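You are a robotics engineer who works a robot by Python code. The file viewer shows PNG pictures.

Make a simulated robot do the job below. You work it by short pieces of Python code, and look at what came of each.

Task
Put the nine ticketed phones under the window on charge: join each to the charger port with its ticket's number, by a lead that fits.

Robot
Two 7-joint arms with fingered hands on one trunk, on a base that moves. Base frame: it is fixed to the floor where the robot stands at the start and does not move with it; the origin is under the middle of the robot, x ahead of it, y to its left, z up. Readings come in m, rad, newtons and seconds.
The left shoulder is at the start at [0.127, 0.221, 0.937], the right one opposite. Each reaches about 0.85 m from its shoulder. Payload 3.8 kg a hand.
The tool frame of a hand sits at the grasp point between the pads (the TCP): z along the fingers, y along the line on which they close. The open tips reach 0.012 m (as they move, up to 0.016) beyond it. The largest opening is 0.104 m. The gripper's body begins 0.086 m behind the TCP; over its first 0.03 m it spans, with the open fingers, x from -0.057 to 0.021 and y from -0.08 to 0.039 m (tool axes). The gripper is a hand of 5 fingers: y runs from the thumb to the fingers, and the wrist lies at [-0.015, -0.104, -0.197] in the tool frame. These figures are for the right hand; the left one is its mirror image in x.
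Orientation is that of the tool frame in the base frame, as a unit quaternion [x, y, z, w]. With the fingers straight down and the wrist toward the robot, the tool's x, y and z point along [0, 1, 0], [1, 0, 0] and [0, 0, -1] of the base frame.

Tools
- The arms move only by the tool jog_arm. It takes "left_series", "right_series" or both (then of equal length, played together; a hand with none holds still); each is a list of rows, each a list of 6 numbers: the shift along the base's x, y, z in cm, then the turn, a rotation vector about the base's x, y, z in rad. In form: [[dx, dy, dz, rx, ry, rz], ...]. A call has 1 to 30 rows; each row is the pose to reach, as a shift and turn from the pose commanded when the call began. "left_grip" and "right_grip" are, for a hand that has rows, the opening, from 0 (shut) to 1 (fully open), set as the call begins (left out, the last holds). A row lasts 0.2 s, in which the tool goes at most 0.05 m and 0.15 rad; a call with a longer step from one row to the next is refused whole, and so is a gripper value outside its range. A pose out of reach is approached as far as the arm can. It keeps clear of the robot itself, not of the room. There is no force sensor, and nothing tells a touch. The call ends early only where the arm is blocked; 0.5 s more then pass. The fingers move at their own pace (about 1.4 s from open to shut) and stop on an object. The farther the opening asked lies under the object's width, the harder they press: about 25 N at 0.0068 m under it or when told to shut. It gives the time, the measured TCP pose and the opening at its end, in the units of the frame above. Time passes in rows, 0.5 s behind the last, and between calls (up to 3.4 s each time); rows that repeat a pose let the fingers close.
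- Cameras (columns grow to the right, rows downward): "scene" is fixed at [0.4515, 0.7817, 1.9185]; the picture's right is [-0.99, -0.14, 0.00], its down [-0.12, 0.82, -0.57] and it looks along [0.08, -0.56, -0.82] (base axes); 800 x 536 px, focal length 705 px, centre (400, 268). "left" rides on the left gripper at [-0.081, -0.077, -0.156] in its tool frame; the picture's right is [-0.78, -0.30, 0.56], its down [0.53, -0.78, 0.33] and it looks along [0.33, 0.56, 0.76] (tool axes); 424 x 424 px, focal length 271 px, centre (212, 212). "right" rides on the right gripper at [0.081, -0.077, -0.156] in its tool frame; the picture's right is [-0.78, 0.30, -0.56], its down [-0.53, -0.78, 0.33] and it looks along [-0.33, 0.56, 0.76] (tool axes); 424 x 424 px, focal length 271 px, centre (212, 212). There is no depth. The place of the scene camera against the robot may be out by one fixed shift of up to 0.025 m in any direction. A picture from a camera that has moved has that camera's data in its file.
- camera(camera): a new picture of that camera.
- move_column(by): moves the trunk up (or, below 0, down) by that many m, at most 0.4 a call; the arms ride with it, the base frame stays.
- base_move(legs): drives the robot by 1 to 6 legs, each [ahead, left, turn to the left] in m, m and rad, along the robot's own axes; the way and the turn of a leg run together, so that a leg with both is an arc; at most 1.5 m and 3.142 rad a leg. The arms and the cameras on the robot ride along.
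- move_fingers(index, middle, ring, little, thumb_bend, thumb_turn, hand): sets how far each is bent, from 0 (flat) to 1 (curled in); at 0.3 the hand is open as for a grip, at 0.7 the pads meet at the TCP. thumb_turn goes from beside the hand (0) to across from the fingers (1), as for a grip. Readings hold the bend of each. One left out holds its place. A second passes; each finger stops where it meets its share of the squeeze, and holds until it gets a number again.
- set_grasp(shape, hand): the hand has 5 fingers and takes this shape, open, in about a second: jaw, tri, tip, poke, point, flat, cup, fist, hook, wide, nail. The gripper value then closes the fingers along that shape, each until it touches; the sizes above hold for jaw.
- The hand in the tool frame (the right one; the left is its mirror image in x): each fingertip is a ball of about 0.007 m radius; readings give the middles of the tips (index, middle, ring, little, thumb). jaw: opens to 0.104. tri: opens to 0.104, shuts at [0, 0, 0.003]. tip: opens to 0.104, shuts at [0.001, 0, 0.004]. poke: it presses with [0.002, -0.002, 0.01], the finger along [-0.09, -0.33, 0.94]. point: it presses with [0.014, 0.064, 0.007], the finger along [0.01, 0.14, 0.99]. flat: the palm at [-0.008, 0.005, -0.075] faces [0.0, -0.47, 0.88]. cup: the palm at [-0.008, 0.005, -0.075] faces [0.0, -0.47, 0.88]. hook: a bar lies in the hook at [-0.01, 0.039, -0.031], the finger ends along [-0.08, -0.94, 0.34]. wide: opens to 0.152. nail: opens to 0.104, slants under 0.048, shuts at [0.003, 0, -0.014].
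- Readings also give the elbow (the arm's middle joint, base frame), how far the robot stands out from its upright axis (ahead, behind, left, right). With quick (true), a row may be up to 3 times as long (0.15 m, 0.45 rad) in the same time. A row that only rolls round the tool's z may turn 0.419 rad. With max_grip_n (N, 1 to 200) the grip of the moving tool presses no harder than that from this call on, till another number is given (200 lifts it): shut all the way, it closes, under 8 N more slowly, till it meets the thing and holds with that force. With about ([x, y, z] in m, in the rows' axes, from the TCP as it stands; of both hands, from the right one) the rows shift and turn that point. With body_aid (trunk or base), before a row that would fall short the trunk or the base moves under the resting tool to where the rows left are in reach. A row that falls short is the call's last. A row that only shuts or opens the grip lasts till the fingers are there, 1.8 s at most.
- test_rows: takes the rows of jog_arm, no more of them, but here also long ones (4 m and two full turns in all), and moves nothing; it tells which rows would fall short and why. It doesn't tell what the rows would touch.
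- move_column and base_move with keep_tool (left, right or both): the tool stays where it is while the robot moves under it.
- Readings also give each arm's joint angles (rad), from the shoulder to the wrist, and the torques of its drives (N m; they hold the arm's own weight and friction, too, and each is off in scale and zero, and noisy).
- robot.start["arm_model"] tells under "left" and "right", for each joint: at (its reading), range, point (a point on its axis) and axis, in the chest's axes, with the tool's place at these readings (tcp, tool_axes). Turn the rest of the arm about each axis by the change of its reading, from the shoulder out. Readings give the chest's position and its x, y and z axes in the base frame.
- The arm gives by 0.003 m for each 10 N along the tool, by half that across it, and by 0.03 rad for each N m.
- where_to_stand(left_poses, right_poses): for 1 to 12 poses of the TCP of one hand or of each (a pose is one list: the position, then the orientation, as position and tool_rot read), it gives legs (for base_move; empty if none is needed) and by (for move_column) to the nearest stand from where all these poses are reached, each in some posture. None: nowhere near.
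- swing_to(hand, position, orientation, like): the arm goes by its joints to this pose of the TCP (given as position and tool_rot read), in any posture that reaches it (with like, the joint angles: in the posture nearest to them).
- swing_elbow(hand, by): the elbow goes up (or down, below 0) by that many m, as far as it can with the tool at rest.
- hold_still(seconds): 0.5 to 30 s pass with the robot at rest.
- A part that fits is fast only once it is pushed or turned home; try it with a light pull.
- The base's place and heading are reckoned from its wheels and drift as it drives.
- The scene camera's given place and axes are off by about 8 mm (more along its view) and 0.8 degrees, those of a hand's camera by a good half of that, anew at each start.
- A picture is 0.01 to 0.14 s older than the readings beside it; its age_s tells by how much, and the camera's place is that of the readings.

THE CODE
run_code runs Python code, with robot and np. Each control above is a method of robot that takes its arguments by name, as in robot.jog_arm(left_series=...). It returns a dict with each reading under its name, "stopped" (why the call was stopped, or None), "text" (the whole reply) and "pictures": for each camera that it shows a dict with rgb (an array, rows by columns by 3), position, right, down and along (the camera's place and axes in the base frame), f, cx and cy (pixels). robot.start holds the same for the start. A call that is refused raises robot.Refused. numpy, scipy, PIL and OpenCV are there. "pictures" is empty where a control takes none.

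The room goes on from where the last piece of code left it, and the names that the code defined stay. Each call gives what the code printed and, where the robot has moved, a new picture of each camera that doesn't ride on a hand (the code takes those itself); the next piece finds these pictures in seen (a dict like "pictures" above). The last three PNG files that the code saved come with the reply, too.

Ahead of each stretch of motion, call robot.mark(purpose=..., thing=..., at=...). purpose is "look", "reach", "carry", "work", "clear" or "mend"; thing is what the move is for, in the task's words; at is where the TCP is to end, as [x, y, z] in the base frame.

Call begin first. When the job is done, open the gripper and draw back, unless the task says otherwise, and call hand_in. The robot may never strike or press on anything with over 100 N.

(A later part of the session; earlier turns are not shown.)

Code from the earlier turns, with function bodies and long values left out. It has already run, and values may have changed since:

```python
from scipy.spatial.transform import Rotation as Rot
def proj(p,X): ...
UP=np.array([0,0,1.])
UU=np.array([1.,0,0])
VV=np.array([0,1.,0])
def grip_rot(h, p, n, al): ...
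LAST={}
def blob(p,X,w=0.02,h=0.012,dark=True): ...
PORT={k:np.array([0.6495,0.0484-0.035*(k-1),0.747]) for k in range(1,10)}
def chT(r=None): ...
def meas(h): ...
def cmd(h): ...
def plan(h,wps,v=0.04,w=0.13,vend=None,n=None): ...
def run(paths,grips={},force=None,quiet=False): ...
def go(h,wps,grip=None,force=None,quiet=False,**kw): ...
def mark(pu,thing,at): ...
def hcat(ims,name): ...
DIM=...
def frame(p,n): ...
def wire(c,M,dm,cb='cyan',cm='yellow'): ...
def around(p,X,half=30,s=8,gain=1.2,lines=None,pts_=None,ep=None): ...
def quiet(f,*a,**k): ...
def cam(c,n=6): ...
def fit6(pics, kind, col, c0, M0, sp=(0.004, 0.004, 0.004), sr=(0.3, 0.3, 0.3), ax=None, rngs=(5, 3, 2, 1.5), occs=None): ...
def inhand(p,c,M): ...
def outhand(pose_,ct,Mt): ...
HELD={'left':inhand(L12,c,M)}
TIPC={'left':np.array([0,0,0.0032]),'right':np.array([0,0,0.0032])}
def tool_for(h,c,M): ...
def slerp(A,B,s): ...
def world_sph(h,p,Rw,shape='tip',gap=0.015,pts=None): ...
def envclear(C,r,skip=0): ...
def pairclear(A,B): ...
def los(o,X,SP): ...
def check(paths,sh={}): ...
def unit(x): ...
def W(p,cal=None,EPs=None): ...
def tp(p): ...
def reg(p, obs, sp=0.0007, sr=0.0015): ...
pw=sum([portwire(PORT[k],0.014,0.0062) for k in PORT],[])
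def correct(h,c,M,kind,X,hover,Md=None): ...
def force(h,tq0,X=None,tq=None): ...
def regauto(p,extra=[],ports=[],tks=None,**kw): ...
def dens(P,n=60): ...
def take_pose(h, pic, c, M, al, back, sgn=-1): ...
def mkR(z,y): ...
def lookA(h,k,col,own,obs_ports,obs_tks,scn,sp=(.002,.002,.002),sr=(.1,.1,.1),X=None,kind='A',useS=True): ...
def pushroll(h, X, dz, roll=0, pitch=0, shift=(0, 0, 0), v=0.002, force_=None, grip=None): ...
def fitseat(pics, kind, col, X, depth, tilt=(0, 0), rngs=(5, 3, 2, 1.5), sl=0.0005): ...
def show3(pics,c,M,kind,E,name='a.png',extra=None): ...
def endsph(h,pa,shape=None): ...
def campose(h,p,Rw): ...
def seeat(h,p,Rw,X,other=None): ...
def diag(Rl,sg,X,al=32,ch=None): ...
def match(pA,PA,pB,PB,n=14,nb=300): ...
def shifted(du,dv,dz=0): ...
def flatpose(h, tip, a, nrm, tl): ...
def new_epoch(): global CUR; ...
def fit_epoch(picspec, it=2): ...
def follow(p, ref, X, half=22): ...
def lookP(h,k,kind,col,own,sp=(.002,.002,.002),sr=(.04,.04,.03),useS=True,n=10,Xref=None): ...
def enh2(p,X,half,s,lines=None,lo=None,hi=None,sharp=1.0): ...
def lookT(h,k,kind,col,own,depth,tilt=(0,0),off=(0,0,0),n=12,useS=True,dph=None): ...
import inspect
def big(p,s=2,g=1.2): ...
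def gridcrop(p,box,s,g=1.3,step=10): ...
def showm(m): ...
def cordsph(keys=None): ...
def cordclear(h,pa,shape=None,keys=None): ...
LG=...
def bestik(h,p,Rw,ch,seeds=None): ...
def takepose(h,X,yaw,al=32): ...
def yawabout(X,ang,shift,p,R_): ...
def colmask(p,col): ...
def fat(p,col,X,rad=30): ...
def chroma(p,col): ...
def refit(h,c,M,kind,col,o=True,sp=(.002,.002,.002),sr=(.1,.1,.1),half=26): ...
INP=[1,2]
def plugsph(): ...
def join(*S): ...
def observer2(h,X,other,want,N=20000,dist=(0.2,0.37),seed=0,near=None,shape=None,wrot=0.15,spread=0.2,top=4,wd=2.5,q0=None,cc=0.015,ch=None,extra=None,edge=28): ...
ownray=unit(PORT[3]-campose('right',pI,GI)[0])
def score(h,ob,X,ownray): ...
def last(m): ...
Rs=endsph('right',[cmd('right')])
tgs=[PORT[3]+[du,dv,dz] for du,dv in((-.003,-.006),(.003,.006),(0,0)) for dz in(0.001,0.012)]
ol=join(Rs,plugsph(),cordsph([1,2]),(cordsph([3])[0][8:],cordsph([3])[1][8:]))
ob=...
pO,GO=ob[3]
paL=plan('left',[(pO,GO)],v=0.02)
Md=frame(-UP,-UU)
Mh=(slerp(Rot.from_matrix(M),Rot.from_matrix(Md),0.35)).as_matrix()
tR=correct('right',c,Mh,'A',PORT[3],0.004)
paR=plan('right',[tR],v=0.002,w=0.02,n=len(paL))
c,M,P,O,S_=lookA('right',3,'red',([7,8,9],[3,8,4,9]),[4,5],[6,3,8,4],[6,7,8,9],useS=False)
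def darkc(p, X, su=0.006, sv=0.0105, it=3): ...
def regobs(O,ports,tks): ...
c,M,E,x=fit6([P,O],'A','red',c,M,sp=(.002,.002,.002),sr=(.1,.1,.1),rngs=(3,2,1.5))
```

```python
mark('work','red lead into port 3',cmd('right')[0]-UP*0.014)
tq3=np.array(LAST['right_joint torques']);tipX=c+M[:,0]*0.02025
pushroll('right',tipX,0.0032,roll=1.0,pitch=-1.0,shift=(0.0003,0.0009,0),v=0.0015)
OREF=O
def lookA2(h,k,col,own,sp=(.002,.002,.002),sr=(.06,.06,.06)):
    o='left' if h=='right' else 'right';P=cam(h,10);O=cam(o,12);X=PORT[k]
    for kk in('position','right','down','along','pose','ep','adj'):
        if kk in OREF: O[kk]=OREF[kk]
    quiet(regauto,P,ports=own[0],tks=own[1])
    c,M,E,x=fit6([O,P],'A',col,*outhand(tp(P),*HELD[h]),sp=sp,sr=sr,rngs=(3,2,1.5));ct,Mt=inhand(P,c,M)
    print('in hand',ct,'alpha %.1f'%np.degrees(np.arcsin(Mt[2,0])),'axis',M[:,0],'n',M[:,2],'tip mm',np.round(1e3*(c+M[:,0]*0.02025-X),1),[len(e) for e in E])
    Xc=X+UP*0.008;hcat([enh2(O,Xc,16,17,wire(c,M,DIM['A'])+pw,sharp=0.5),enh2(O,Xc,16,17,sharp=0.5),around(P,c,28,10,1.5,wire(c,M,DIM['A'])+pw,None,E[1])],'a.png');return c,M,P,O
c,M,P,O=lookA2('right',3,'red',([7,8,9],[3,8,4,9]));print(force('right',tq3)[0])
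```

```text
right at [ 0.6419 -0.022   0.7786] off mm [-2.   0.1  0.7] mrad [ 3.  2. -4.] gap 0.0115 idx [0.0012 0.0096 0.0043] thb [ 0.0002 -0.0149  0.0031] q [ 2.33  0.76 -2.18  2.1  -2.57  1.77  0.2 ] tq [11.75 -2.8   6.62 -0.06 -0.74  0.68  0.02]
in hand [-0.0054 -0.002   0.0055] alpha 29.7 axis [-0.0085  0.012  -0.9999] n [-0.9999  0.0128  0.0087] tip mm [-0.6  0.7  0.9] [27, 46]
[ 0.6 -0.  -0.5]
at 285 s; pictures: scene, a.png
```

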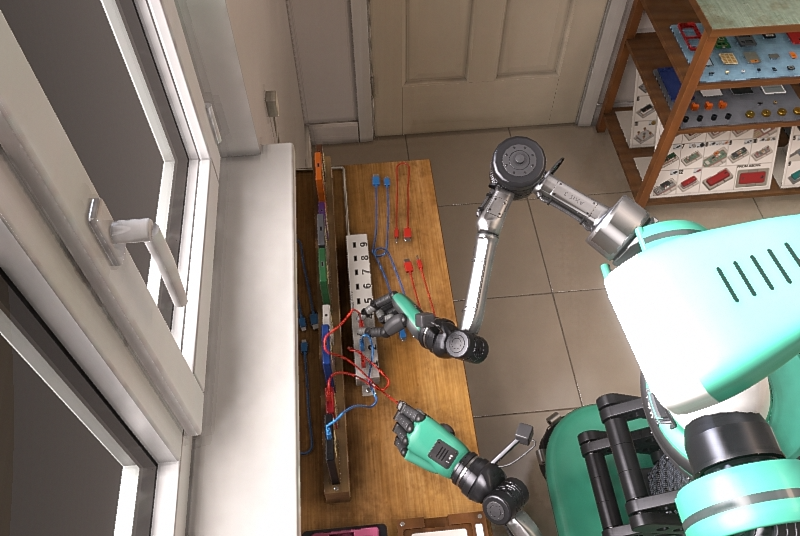

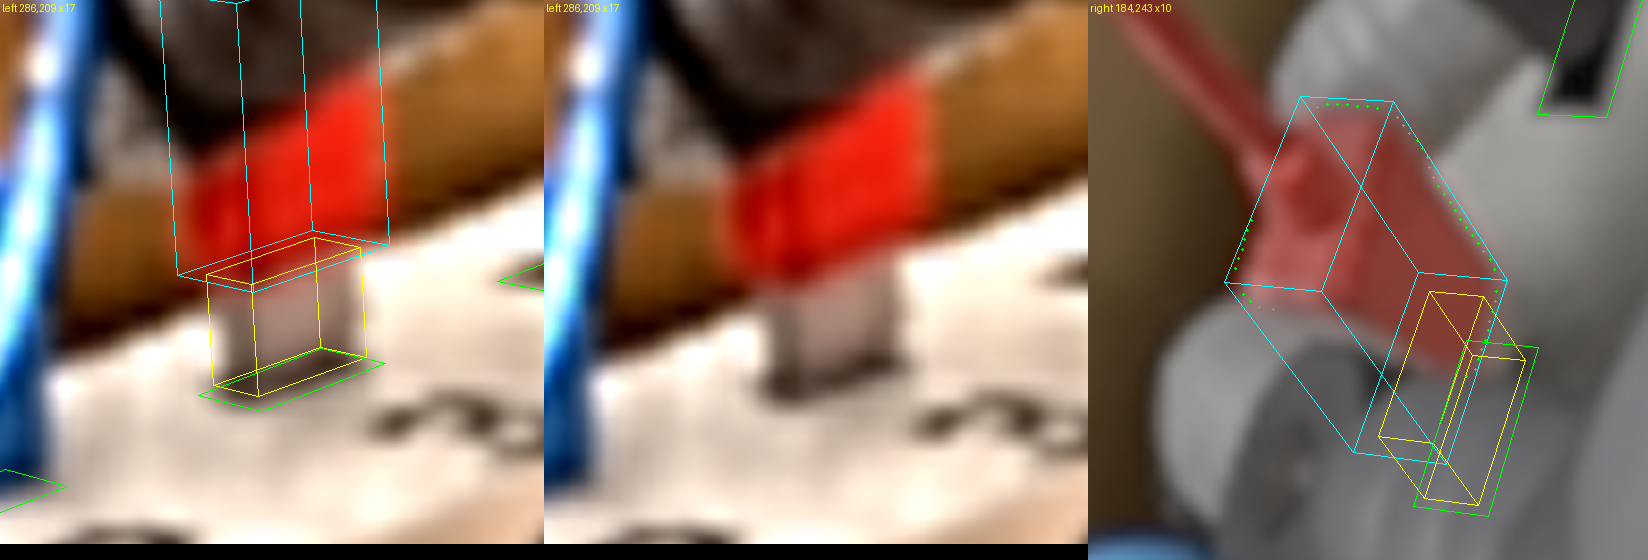

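```python
pushroll('right',PORT[3],0.009,v=0.002);print(force('right',tq3)[0])
def lookS2(h,k,col,own,depth,tilt=(0,0),obs=True):
    o='left' if h=='right' else 'right';P=cam(h,10);O=cam(o,12);X=PORT[k]
    for kk in('position','right','down','along','pose','ep','adj'):
        if kk in OREF: O[kk]=OREF[kk]
    quiet(regauto,P,ports=own[0],tks=own[1])
    c,M,E=fitseat([O,P],'A',col,X,depth,tilt);print('in hand',inhand(P,c,M)[0])
    Xc=X+UP*0.008;hcat([enh2(O,Xc,16,17,wire(c,M,DIM['A'])+pw,sharp=0.5),enh2(O,Xc,16,17,sharp=0.5),around(P,c,28,10,1.5,wire(c,M,DIM['A'])+pw,None,E[1])],'a.png');return c,M,P,O
c,M,P,O=lookS2('right',3,'red',([7,8,9],[3,8,4,9]),0.003)
```

```text
right at [ 0.6424 -0.0227  0.7743] off mm [-1.6 -0.5  5.4] mrad [ 5. -3. -5.] gap 0.0115 idx [0.0012 0.0096 0.0043] thb [ 0.0014 -0.0151  0.0022] q [ 2.31  0.75 -2.18  2.09 -2.59  1.78  0.21] tq [ 7.94 -3.18  4.02  1.06  0.48 -0.35 -0.3 ]
[ 0.1 -1.   7.3]
depth 3.4 top->+v -0.4 top->wall -2.1 yaw -2.2 lat [-0.1  0.8] [24, 46]
in hand [-0.0039 -0.0018  0.0054]
at 286 s; pictures: scene, a.png
```

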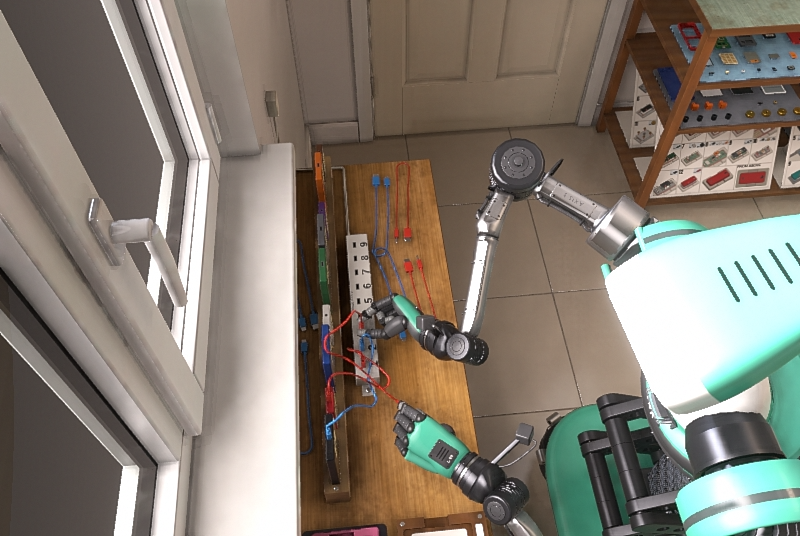

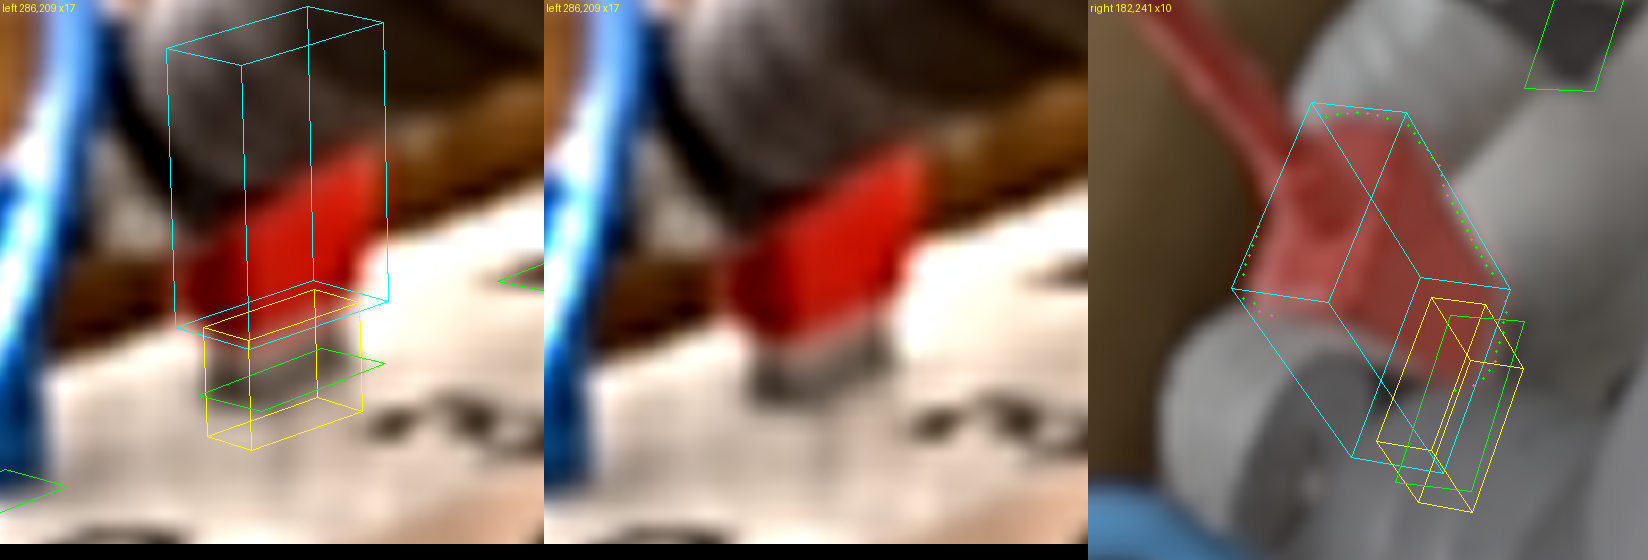

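```python
pm,Rm=meas('right')
for d in(0,0.005,0.008): print(envclear(*world_sph('right',pm-UP*d,Rm,'tip',0.015)),pairclear(world_sph('right',pm-UP*d,Rm,'tip',0.015),plugsph()))
pushroll('right',PORT[3],0.008,v=0.002,force_=18,grip=0);print(force('right',tq3)[0])
c,M,P,O=lookS2('right',3,'red',([7,8,9],[3,8,4,9]),0.006)
```

```text
(0.0095, 7, 'charger') 0.005
(0.0063, 7, 'charger') 0.0049
(0.0048, 7, 'charger') 0.005
right at [ 0.645  -0.0227  0.7666] off mm [ 1.1 -0.5  5.7] mrad [  2. -10.  -6.] gap 0.0109 idx [0.0012 0.0096 0.0043] thb [ 0.0023 -0.0133  0.0015] q [ 2.3   0.75 -2.19  2.08 -2.6   1.77  0.22] tq [ 6.6  -3.12  3.21  1.81  1.05 -0.7  -0.45]
[ 1.3 -1.6  9.9]
depth 9.3 top->+v -4.6 top->wall 3.1 yaw -0.5 lat [0.3 0.5] [24, 45]
in hand [-0.0031 -0.0015  0.005 ]
at 288 s; pictures: scene, a.png
```

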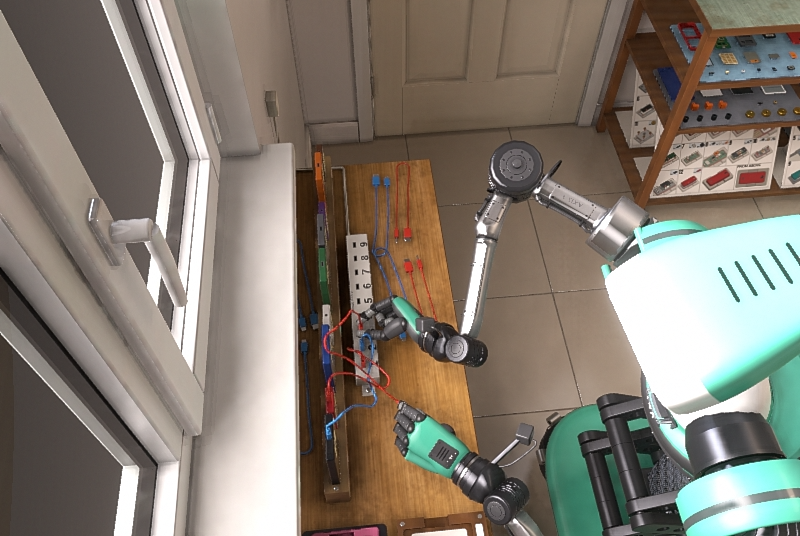

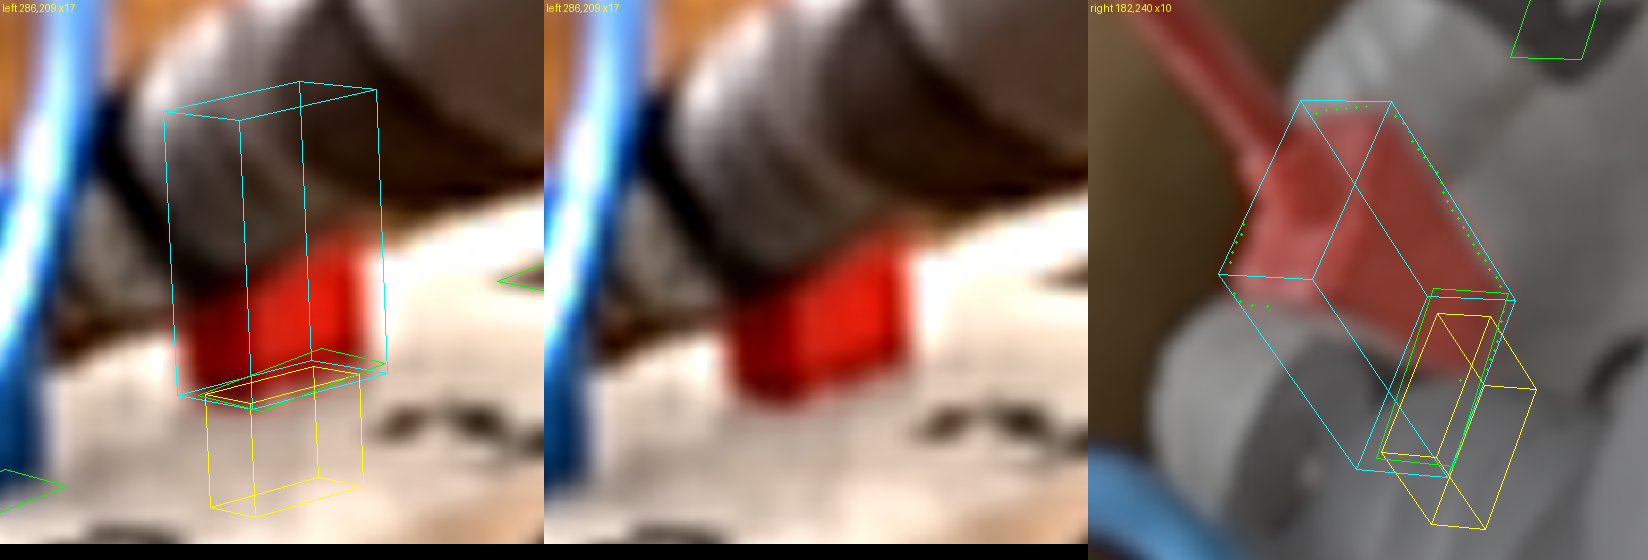

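```python
pushroll('right',PORT[3],0.003,v=0.003);print(force('right',tq3)[0])
pushroll('right',PORT[3],-0.0165,v=0.004);print(force('right',tq3)[0])
c,M,P,O=lookS2('right',3,'red',([7,8,9],[3,8,4,9]),0.008)
```

```text
right at [ 0.6444 -0.0231  0.7654] off mm [ 0.5 -1.   7.5] mrad [  2. -12.  -6.] gap 0.0109 idx [0.0012 0.0096 0.0043] thb [ 0.0023 -0.0133  0.0015] q [ 2.29  0.75 -2.19  2.08 -2.61  1.77  0.23] tq [ 5.33 -3.11  2.08  2.3   1.51 -0.89 -0.53]
[ 2.1 -1.5 12.2]
right at [ 0.6461 -0.0217  0.7735] off mm [ 2.2  0.4 -0.9] mrad [1. 4. 4.] gap 0.0092 idx [0.0012 0.0096 0.0043] thb [-0.0022 -0.0151  0.003 ] q [ 2.33  0.76 -2.18  2.09 -2.58  1.77  0.2 ] tq [15.98 -2.16  9.6  -0.64 -1.96  1.49  0.21]
[ 1.7 -0.  -8.6]
depth 8.8 top->+v 3.9 top->wall 5.0 yaw 0.9 lat [0.  0.6] [24, 41]
in hand [-0.0082 -0.0018  0.0065]
at 290 s; pictures: scene, a.png
```

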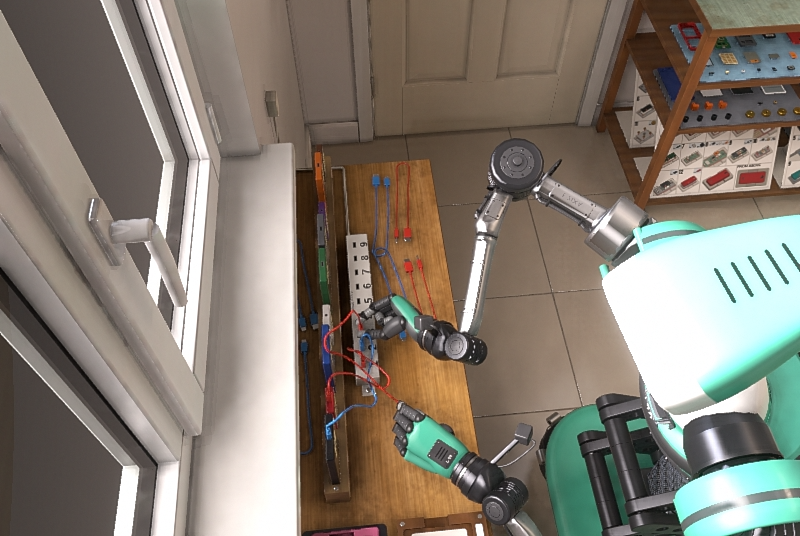

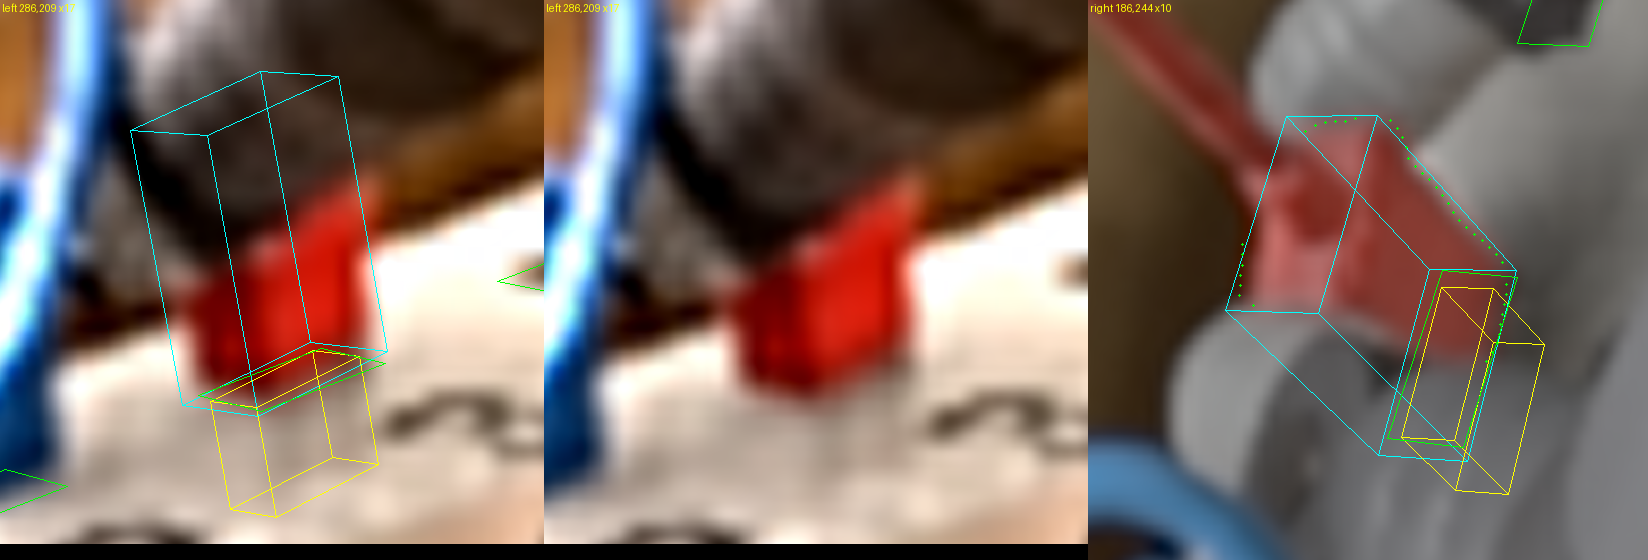

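```python
pushroll('right',PORT[3],0.005,v=0.004);print(force('right',tq3)[0]);INP.append(3)
O=cam('left',10);S_=cam('scene',10)
for kk in('position','right','down','along','pose','ep','adj'): O[kk]=OREF[kk]
Xb=np.array([0.582,0.131,0.738]);hcat([big(O),around(O,Xb,35,8,1.4),around(S_,Xb,18,15,1.4)],'a.png')
p_=unit(np.array([-0.6,0.3,-0.73]));e1=unit(np.cross(UP,p_));e2=np.cross(p_,e1)
for al in(25,35):
  for ph in range(0,360,20):
    n=e1*np.cos(np.radians(ph))+e2*np.sin(np.radians(ph));G=grip_rot('right',p_,n,al);p=Xb-p_*0.004-G.apply(TIPC['right']);sp=world_sph('right',p,G,'tip',0.02)
    if envclear(*sp)[0]<0.003: continue
    q,e,m=bestik('right',p,G,chT());print(al,ph,'z',np.round(G.apply([0,0,1]),2),'y',np.round(G.apply([0,1,0]),2),'e %.3f m %.2f'%(e,m),np.round(q,2),envclear(*sp),pairclear(sp,cordsph([1,2])))
```

```text
right at [ 0.6436 -0.0208  0.7714] off mm [-0.3  1.3  2. ] mrad [-0. -4.  4.] gap 0.0091 idx [0.0012 0.0096 0.0043] thb [ 0.0001 -0.0146  0.0027] q [ 2.32  0.75 -2.19  2.09 -2.59  1.77  0.21] tq [11.02 -3.63  6.62  1.27 -0.44  0.33 -0.06]
[ 3.  -2.3  0.2]
25 40 z [ 0.44  0.56 -0.71] y [ 0.22 -0.83 -0.52] e 0.000 m 0.37 [ 2.03  0.85 -1.63  2.14 -2.07  1.45 -0.15] (0.0041, 0, 'table') 0.0174
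25 60 z [ 0.46  0.27 -0.84] y [-0.06 -0.94 -0.34] e 0.000 m 0.39 [ 2.3   0.55 -1.88  1.95 -1.8   1.62  0.09] (0.007, 0, 'table') 0.0216
25 80 z [ 0.4  -0.03 -0.92] y [-0.33 -0.94 -0.12] e 0.000 m 0.25 [ 2.4   0.24 -2.05  1.65 -1.5   1.76  0.19] (0.0107, 0, 'table') 0.0276
25 100 z [ 0.26 -0.31 -0.92] y [-0.55 -0.82  0.12] e 0.000 m 0.06 [ 2.36 -0.03 -2.18  1.27 -1.27  1.95  0.19] (0.0111, 3, 'table') 0.0001
35 40 z [ 0.28  0.56 -0.78] y [ 0.22 -0.83 -0.52] e 0.000 m 0.49 [ 2.06  0.82 -1.62  2.03 -1.89  1.47 -0.36] (0.004, 0, 'table') 0.0117
35 60 z [ 0.3   0.31 -0.9 ] y [-0.06 -0.94 -0.34] e 0.000 m 0.38 [ 2.3   0.54 -1.86  1.84 -1.66  1.63 -0.11] (0.007, 0, 'table') 0.0153
35 80 z [ 0.25  0.04 -0.97] y [-0.33 -0.94 -0.12] e 0.000 m 0.24 [ 2.39  0.26 -2.03  1.55 -1.4   1.77  0.  ] (0.0107, 0, 'table') 0.0226
35 100 z [ 0.12 -0.22 -0.97] y [-0.55 -0.82  0.12] e 0.000 m 0.04 [ 2.34 -0.01 -2.17  1.17 -1.19  1.97  0.04] (0.0111, 3, 'table') -0.0067
at 291 s; pictures: scene, a.png
```

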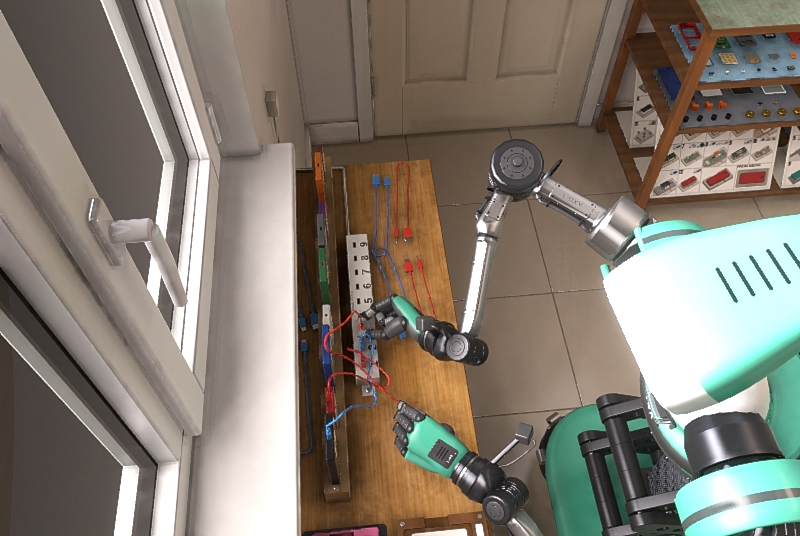

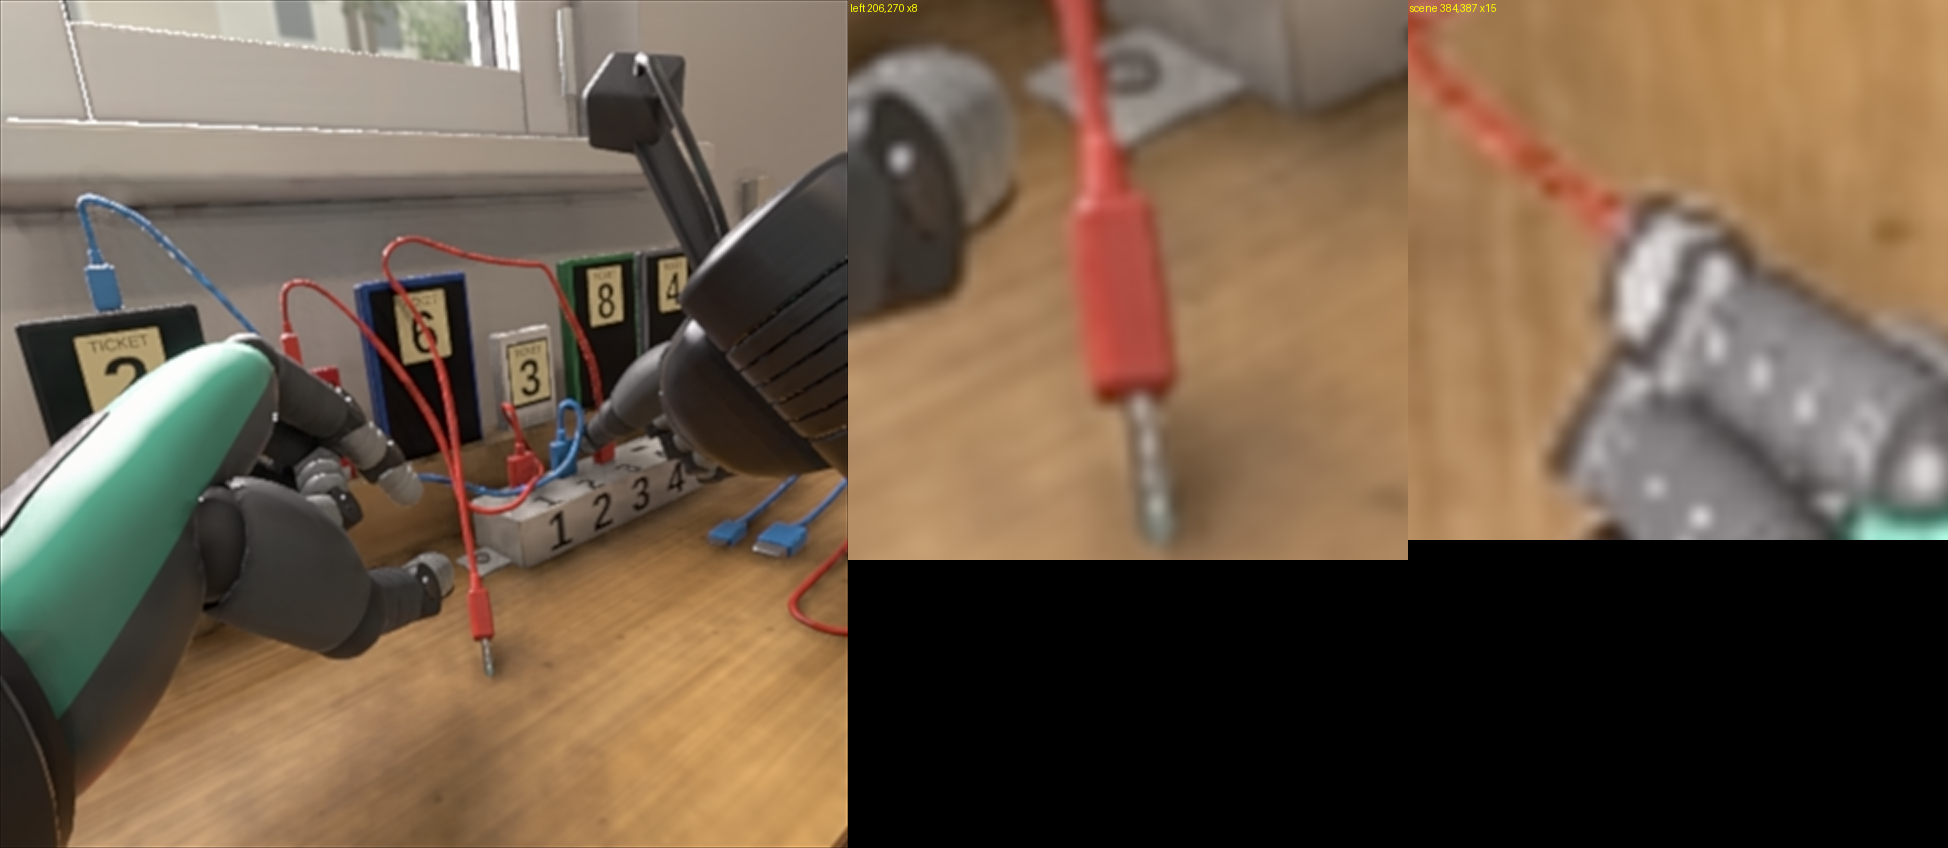

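```python
OB=O
n=e1*np.cos(np.radians(80))+e2*np.sin(np.radians(80));GB=grip_rot('right',p_,n,25);pB=Xb-p_*0.004-GB.apply(TIPC['right']);zB=GB.apply([0,0,1])
tr,Rr=cmd('right');zr=Rr.apply([0,0,1]);tl,Rl=cmd('left')
paR=[(tr,Rr)]+plan('right',[(tr-zr*0.03+[0,-0.002,0],Rr),((0.578,0.0,0.815),slerp(Rr,GB,0.2)),((0.556,0.085,0.81),slerp(Rr,GB,0.7)),(pB-zB*0.045,GB),(pB-zB*0.022,GB)],v=0.03,vend=0.01)
GL=slerp(Rl,LG,0.4);paL=plan('left',[((0.56,0.26,0.83),slerp(Rl,GL,0.5)),((0.58,0.37,0.83),GL)],v=0.04)
check({'right':paR,'left':paL},{'right':('tip',0.024)});cordclear('right',paR[3:],('tip',0.024));cordclear('right',paR[3:],('tip',0.024),[1,2]);cordclear('left',paL)
seeat('left',*paL[-1],Xb,endsph('right',paR))
```

```text
left n 12 err 0.0000 margin 0.09 |j6| 0.42 body ((0.046, 25, 'other'), 0) fingers ((0.0583, 3, 'table'), 0) q [ 0.94  1.39 -0.54  2.25 -1.99  0.42 -2.19]
right n 12 err 0.0000 margin 0.06 |j6| 1.77 body ((0.0051, 7, 'charger'), 0) fingers ((0.0093, 3, 'charger'), 0) q [ 2.44  0.26 -2.02  1.69 -1.47  1.78  0.19]
between (0.0811, 0)
cords right (0.0184, 8, 0, [0.593, 0.125, 0.749])
cords right (0.0301, 8, 0, [0.603, 0.099, 0.775])
cords left (0.0384, 0, 0, [0.625, 0.149, 0.807])
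cam [0.4418 0.4189 0.9551] D 0.39 px [412. 263.] own los 0.072 other los 0.0072
at 291 s; pictures: none, as the robot has not moved
```

```python
mark('reach','red lead for phone 3',pB)
run({'right':paR,'left':paL},{'right':0.23})
O=cam('left',10);P=cam('right',10);S_=cam('scene',10)
hcat([big(O),big(P)],'h.png')
```

```text
right at [0.5738 0.1316 0.7646] off mm [-0.5  1.1  0.6] mrad [1. 1. 1.] gap 0.0246 idx [0.0004 0.0195 0.0032] thb [ 0.0008 -0.0203  0.0033] q [ 2.46  0.25 -2.05  1.69 -1.45  1.76  0.19] tq [13.32 -0.62  6.44 -2.07 -0.11  0.73 -0.06]
left at [0.5794 0.3712 0.8332] off mm [-0.6  1.2  3.2] mrad [ 1. -0.  4.] gap 0.0228 idx [0.     0.0187 0.0034] thb [-0.0003 -0.0197  0.0037] q [ 0.88  1.38 -0.48  2.25 -1.98  0.43 -2.21] tq [ 8.52  6.48  8.43  0.95 -0.26 -1.09  0.03]
at 295 s; pictures: scene, h.png
```

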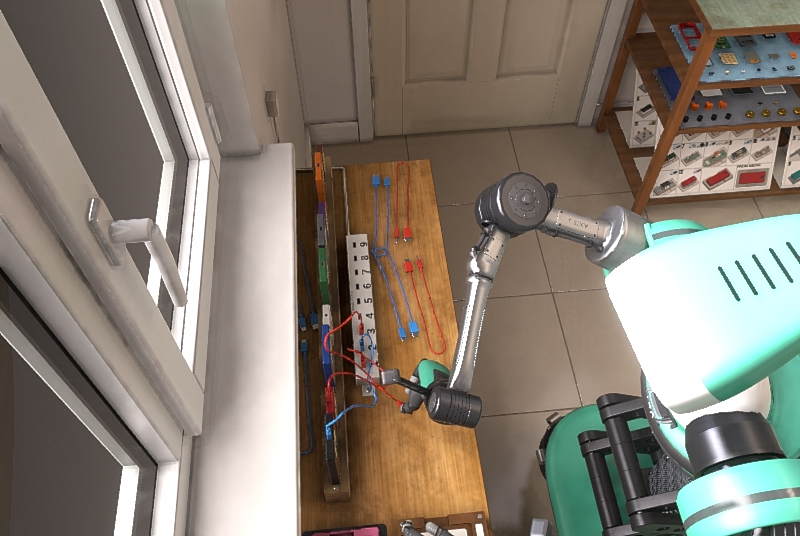

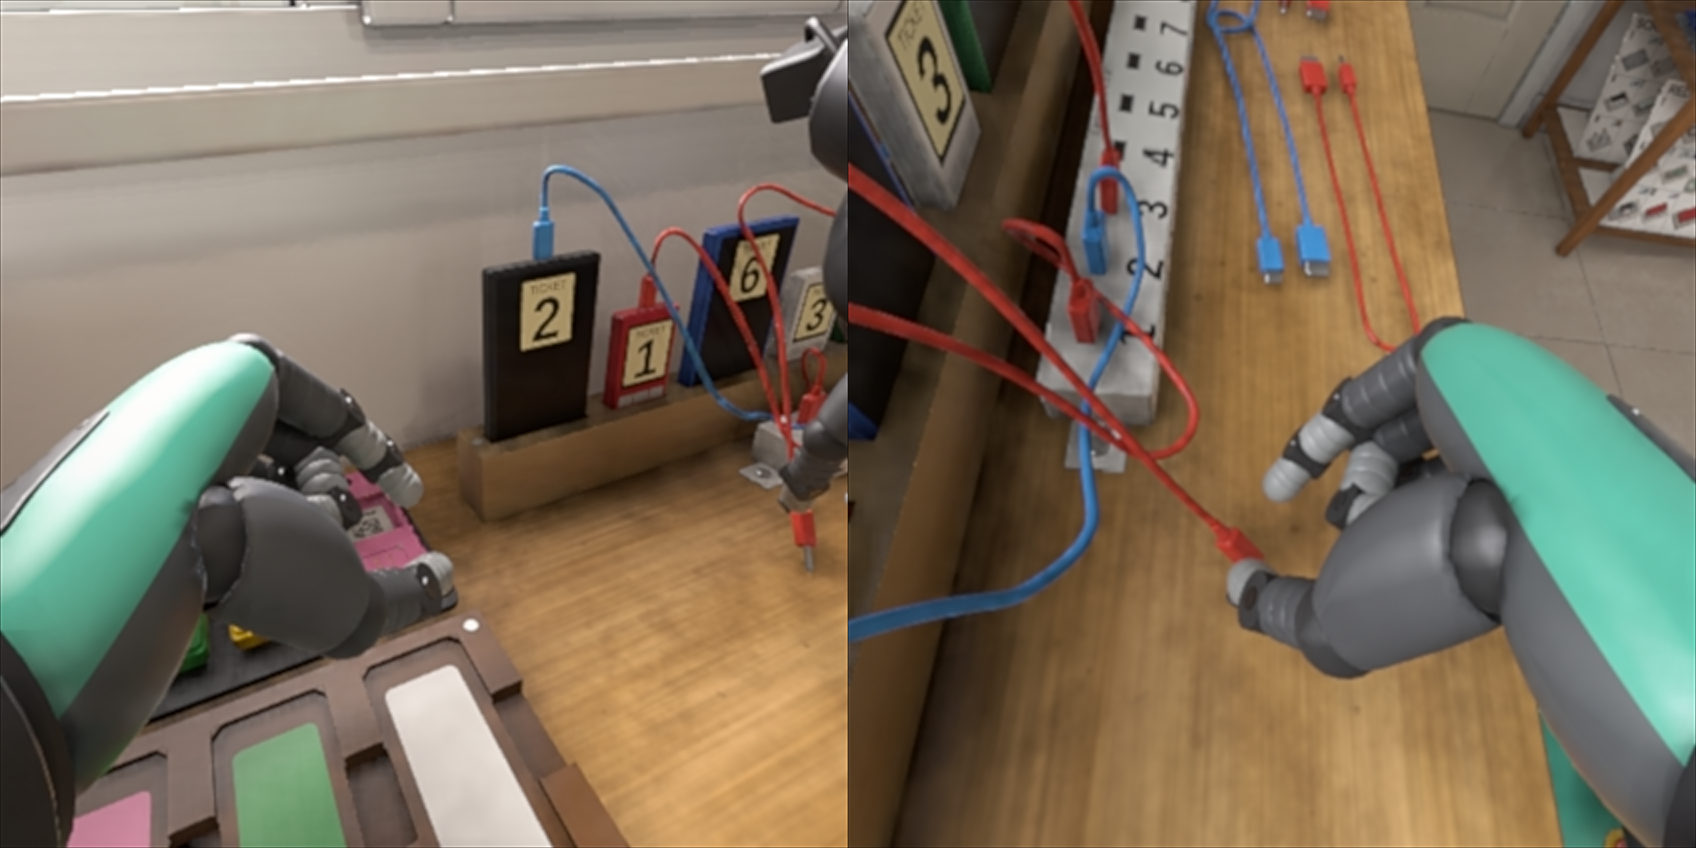

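```python
regobs(P,[5,6],[3]);regobs(O,[],[2,1,6])
M0=frame(p_,e2)
for pics in([P,O,OB],[P,OB],[P,O]):
    c,M,E,x=fit6(pics,'B','red',Xb,M0,sp=(.004,.004,.004),sr=(.3,.2,.2),rngs=(6,4,3,2,1.5));print(c,M[:,0],M[:,2],[len(e) for e in E],'tip z',(c+M[:,0]*0.0235)[2])
    if len(pics)==3: cB,MB=c,M;hcat([around(p,c,24,12,1.4,wire(c,M,DIM['B']),None,e) for p,e in zip(pics,E)],'a.png')
```

```text
tickets []
reg right [ 1.  -0.3 -0.   0.4  0.9  0.6] res px [ 0.1 -0.1  0.   0. ]
tickets [2, 1, 6]
reg left [ 0.8  1.   0.  -1.1  0.8  0.2] res px [ 0.1  0.2  0.2  0.  -0.1 -0. ]
[0.5813 0.1332 0.7379] [-0.6814  0.387  -0.6212] [-0.6778 -0.0136  0.7351] [46, 45, 56] tip z 0.7232537063033435
[0.5819 0.1328 0.7374] [-0.6523  0.3856 -0.6526] [-0.7136 -0.0221  0.7002] [44, 56] tip z 0.7220509985369449
[0.5811 0.1333 0.7375] [-0.6555  0.3439 -0.6723] [-0.673   0.1377  0.7267] [44, 42] tip z 0.7217188598308735
at 295 s; pictures: a.png
```

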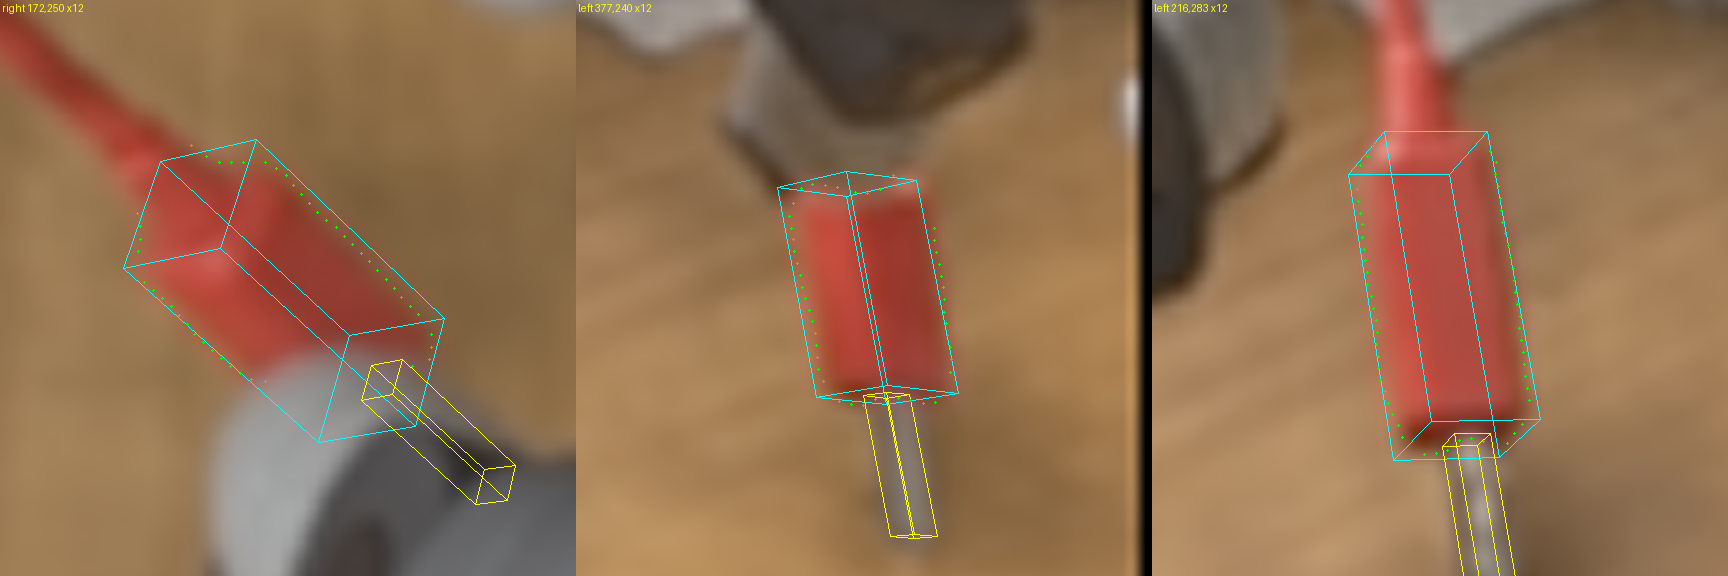

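```python
MB=frame([-0.668,0.38,-0.64],[-0.69,0.0,0.72]);cB=np.array([0.5815,0.133,0.7376])
tk,G=take_pose('right',P,cB,MB,26,0.004,sgn=1);tk=tk+(meas('right')[0]-cmd('right')[0])*0.7
pa=plan('right',[(tk-G.apply([0,0,0.010]),G),(tk,G)],v=0.008,w=0.08);check({'right':pa},{'right':('tip',0.024)});cordclear('right',pa,('tip',0.024),[1,2])
run({'right':pa})
c,M,P,O=refit('right',cB,MB,'B','red')
```

```text
right n 6 err 0.0000 margin 0.26 |j6| 1.67 body ((0.0255, 7, 'table'), 5) fingers ((0.0073, 0, 'table'), 5) q [ 2.36  0.39 -1.97  1.7  -1.5   1.67  0.06]
between (0.1327, 0)
cords right (0.0239, 5, 2, [0.6, 0.087, 0.771])
right at [0.5826 0.131  0.7437] off mm [-0.8 -0.1  0.2] mrad [ 0.  1. -5.] gap 0.0246 idx [0.0004 0.0195 0.0032] thb [ 0.0008 -0.0203  0.0033] q [ 2.41  0.37 -2.01  1.7  -1.46  1.64  0.06] tq [13.34 -0.54  6.56 -1.52 -0.21  0.44 -0.01]
c [0.582  0.1337 0.7397] axis [-0.6609  0.4213 -0.6211] n [-0.6848  0.0001  0.7287] [61, 45] in hand [-0.0021 -0.0003  0.0032] alpha 25.4 pinch on plug (along,width,thick) mm [-2.4 -0.2 -1.3] y axis [-0.042  0.999 -0.   ]
at 297 s; pictures: scene, a.png
```

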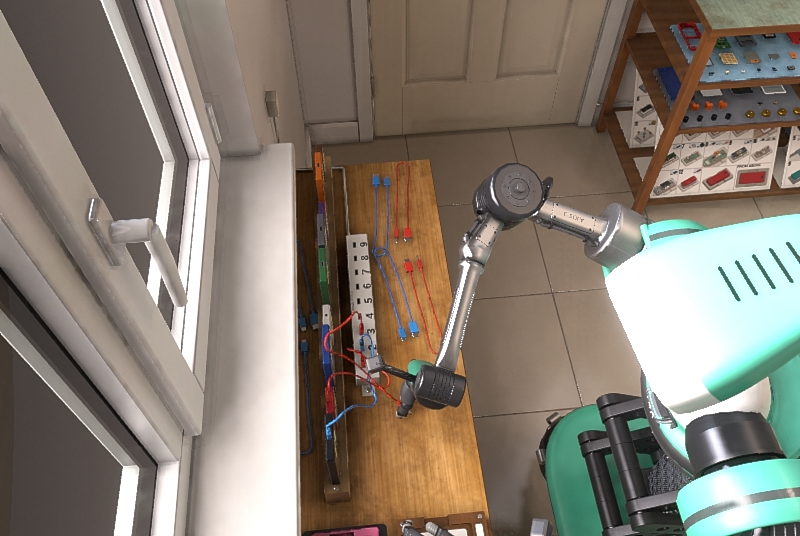

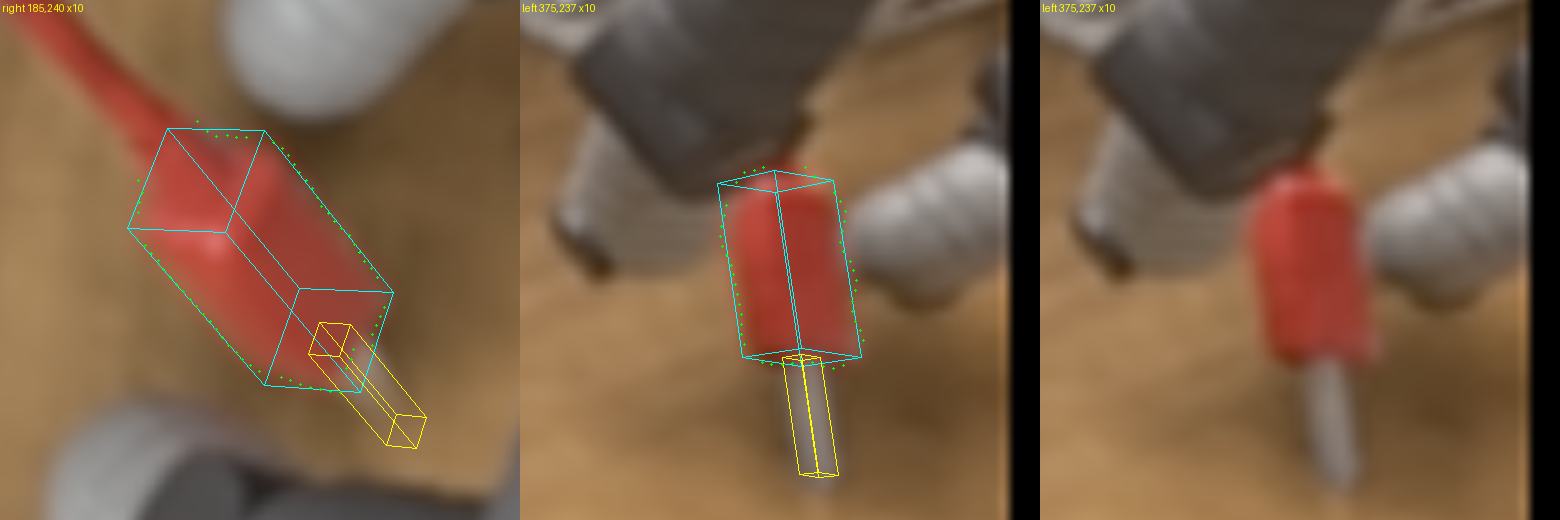

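```python
go('right',[cmd('right')],grip=0,force=9)
c,M,P,O=refit('right',c,M,'B','red');HELD['right']=inhand(P,c,M)
t,Rt=cmd('right');Md=frame(-UP,-UU)
p1,G1=tool_for('right',np.array([0.535,0.15,0.80]),(Rot.from_euler('y',20,degrees=True)).as_matrix()@Md);print(G1.apply([0,0,1]))
pa=plan('right',[(t+[-0.004,0.002,0.02],Rt),(p1,G1)],v=0.02);check({'right':pa})
```

```text
right at [0.5825 0.1308 0.7439] off mm [-0.8 -0.3  0.4] mrad [-1. -1. -5.] gap 0.0059 idx [0.0014 0.008  0.004 ] thb [ 0.0007 -0.0116  0.0028] q [ 2.41  0.37 -2.01  1.7  -1.46  1.64  0.06] tq [13.55 -0.98  6.69 -1.47 -0.13  0.51 -0.01]
c [0.5827 0.1359 0.7392] axis [-0.6988  0.3455 -0.6263] n [-0.6578  0.0336  0.7525] [37, 29] in hand [-0.0025 -0.0026  0.0044] alpha 24.0 pinch on plug (along,width,thick) mm [-3.6  0.9 -0.6] y axis [ 0.039  0.998 -0.045]
[ 0.7172  0.0571 -0.6945]
right n 8 err 0.0000 margin 0.22 |j6| 1.66 body ((0.0344, 7, 'table'), 0) fingers ((0.0185, 0, 'table'), 0) q [ 2.59  0.26 -2.04  2.15 -1.79  1.79  0.45]
between (0.1141, 5)
at 298 s; pictures: scene, a.png
```

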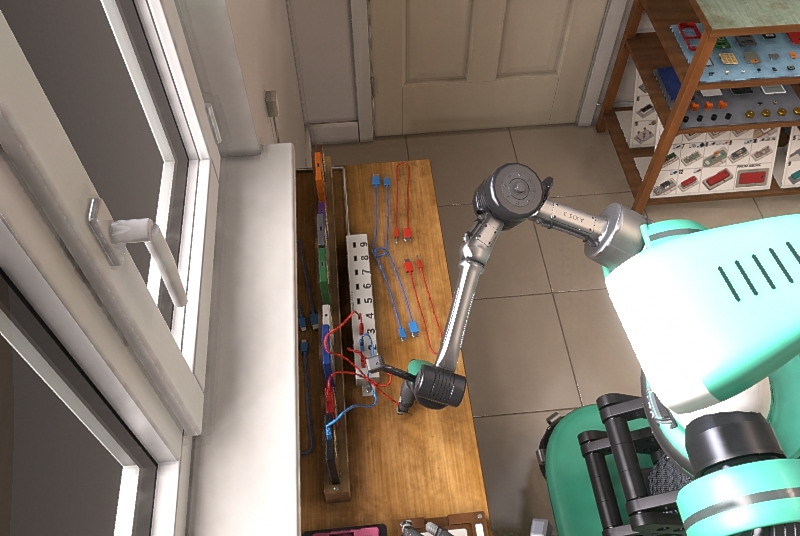

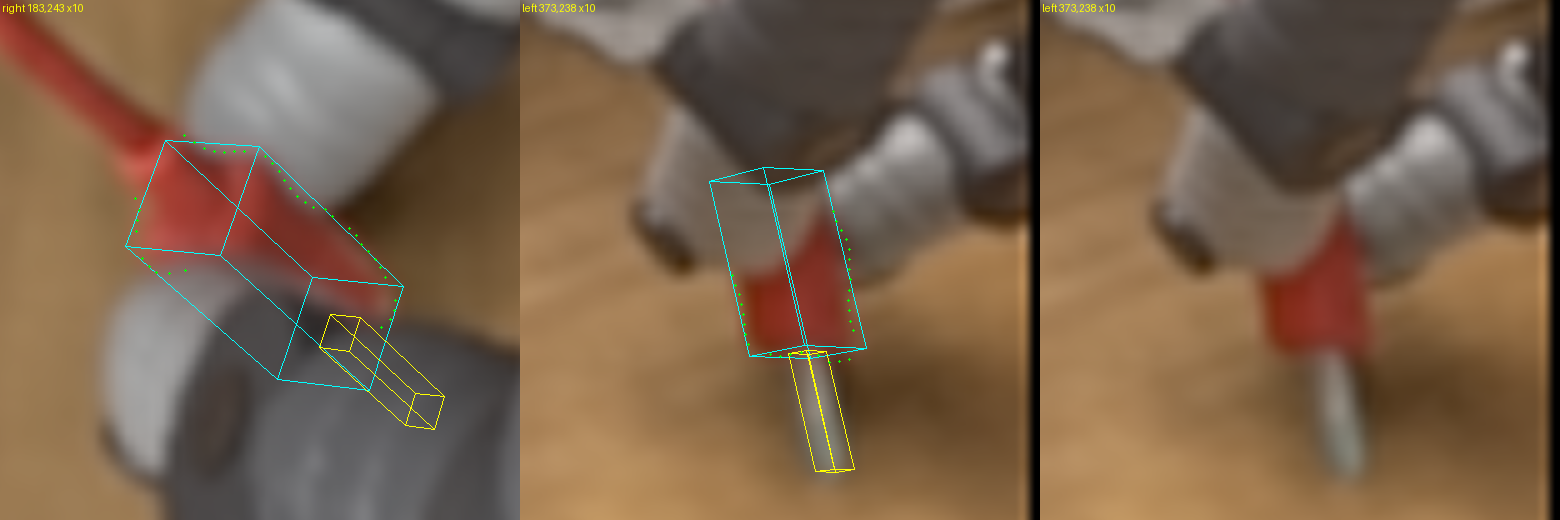

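```python
p1,G1=tool_for('right',np.array([0.505,0.19,0.80]),(Rot.from_euler('y',30,degrees=True)).as_matrix()@Md)
pa=plan('right',[(t+[-0.004,0.002,0.02],Rt),(p1,G1)],v=0.025);check({'right':pa})
mark('carry','red lead to phone 3',p1);run({'right':pa})
O=cam('left',10);P=cam('right',10);S_=cam('scene',10)
hcat([big(O),big(P)],'h.png')
```

```text
right n 7 err 0.0000 margin 0.21 |j6| 1.66 body ((0.0363, 7, 'table'), 0) fingers ((0.0205, 0, 'table'), 0) q [ 2.59  0.16 -1.95  2.04 -1.57  1.79  0.36]
between (0.0803, 6)
right at [0.5049 0.1879 0.8061] off mm [0.5 0.8 1.3] mrad [ 5.  1. -1.] gap 0.006 idx [0.0014 0.008  0.004 ] thb [-0.0001 -0.0117  0.0023] q [ 2.61  0.15 -1.96  2.04 -1.56  1.78  0.36] tq [10.35  1.23  5.68 -2.09 -0.22  0.78 -0.07]
at 300 s; pictures: scene, h.png
```

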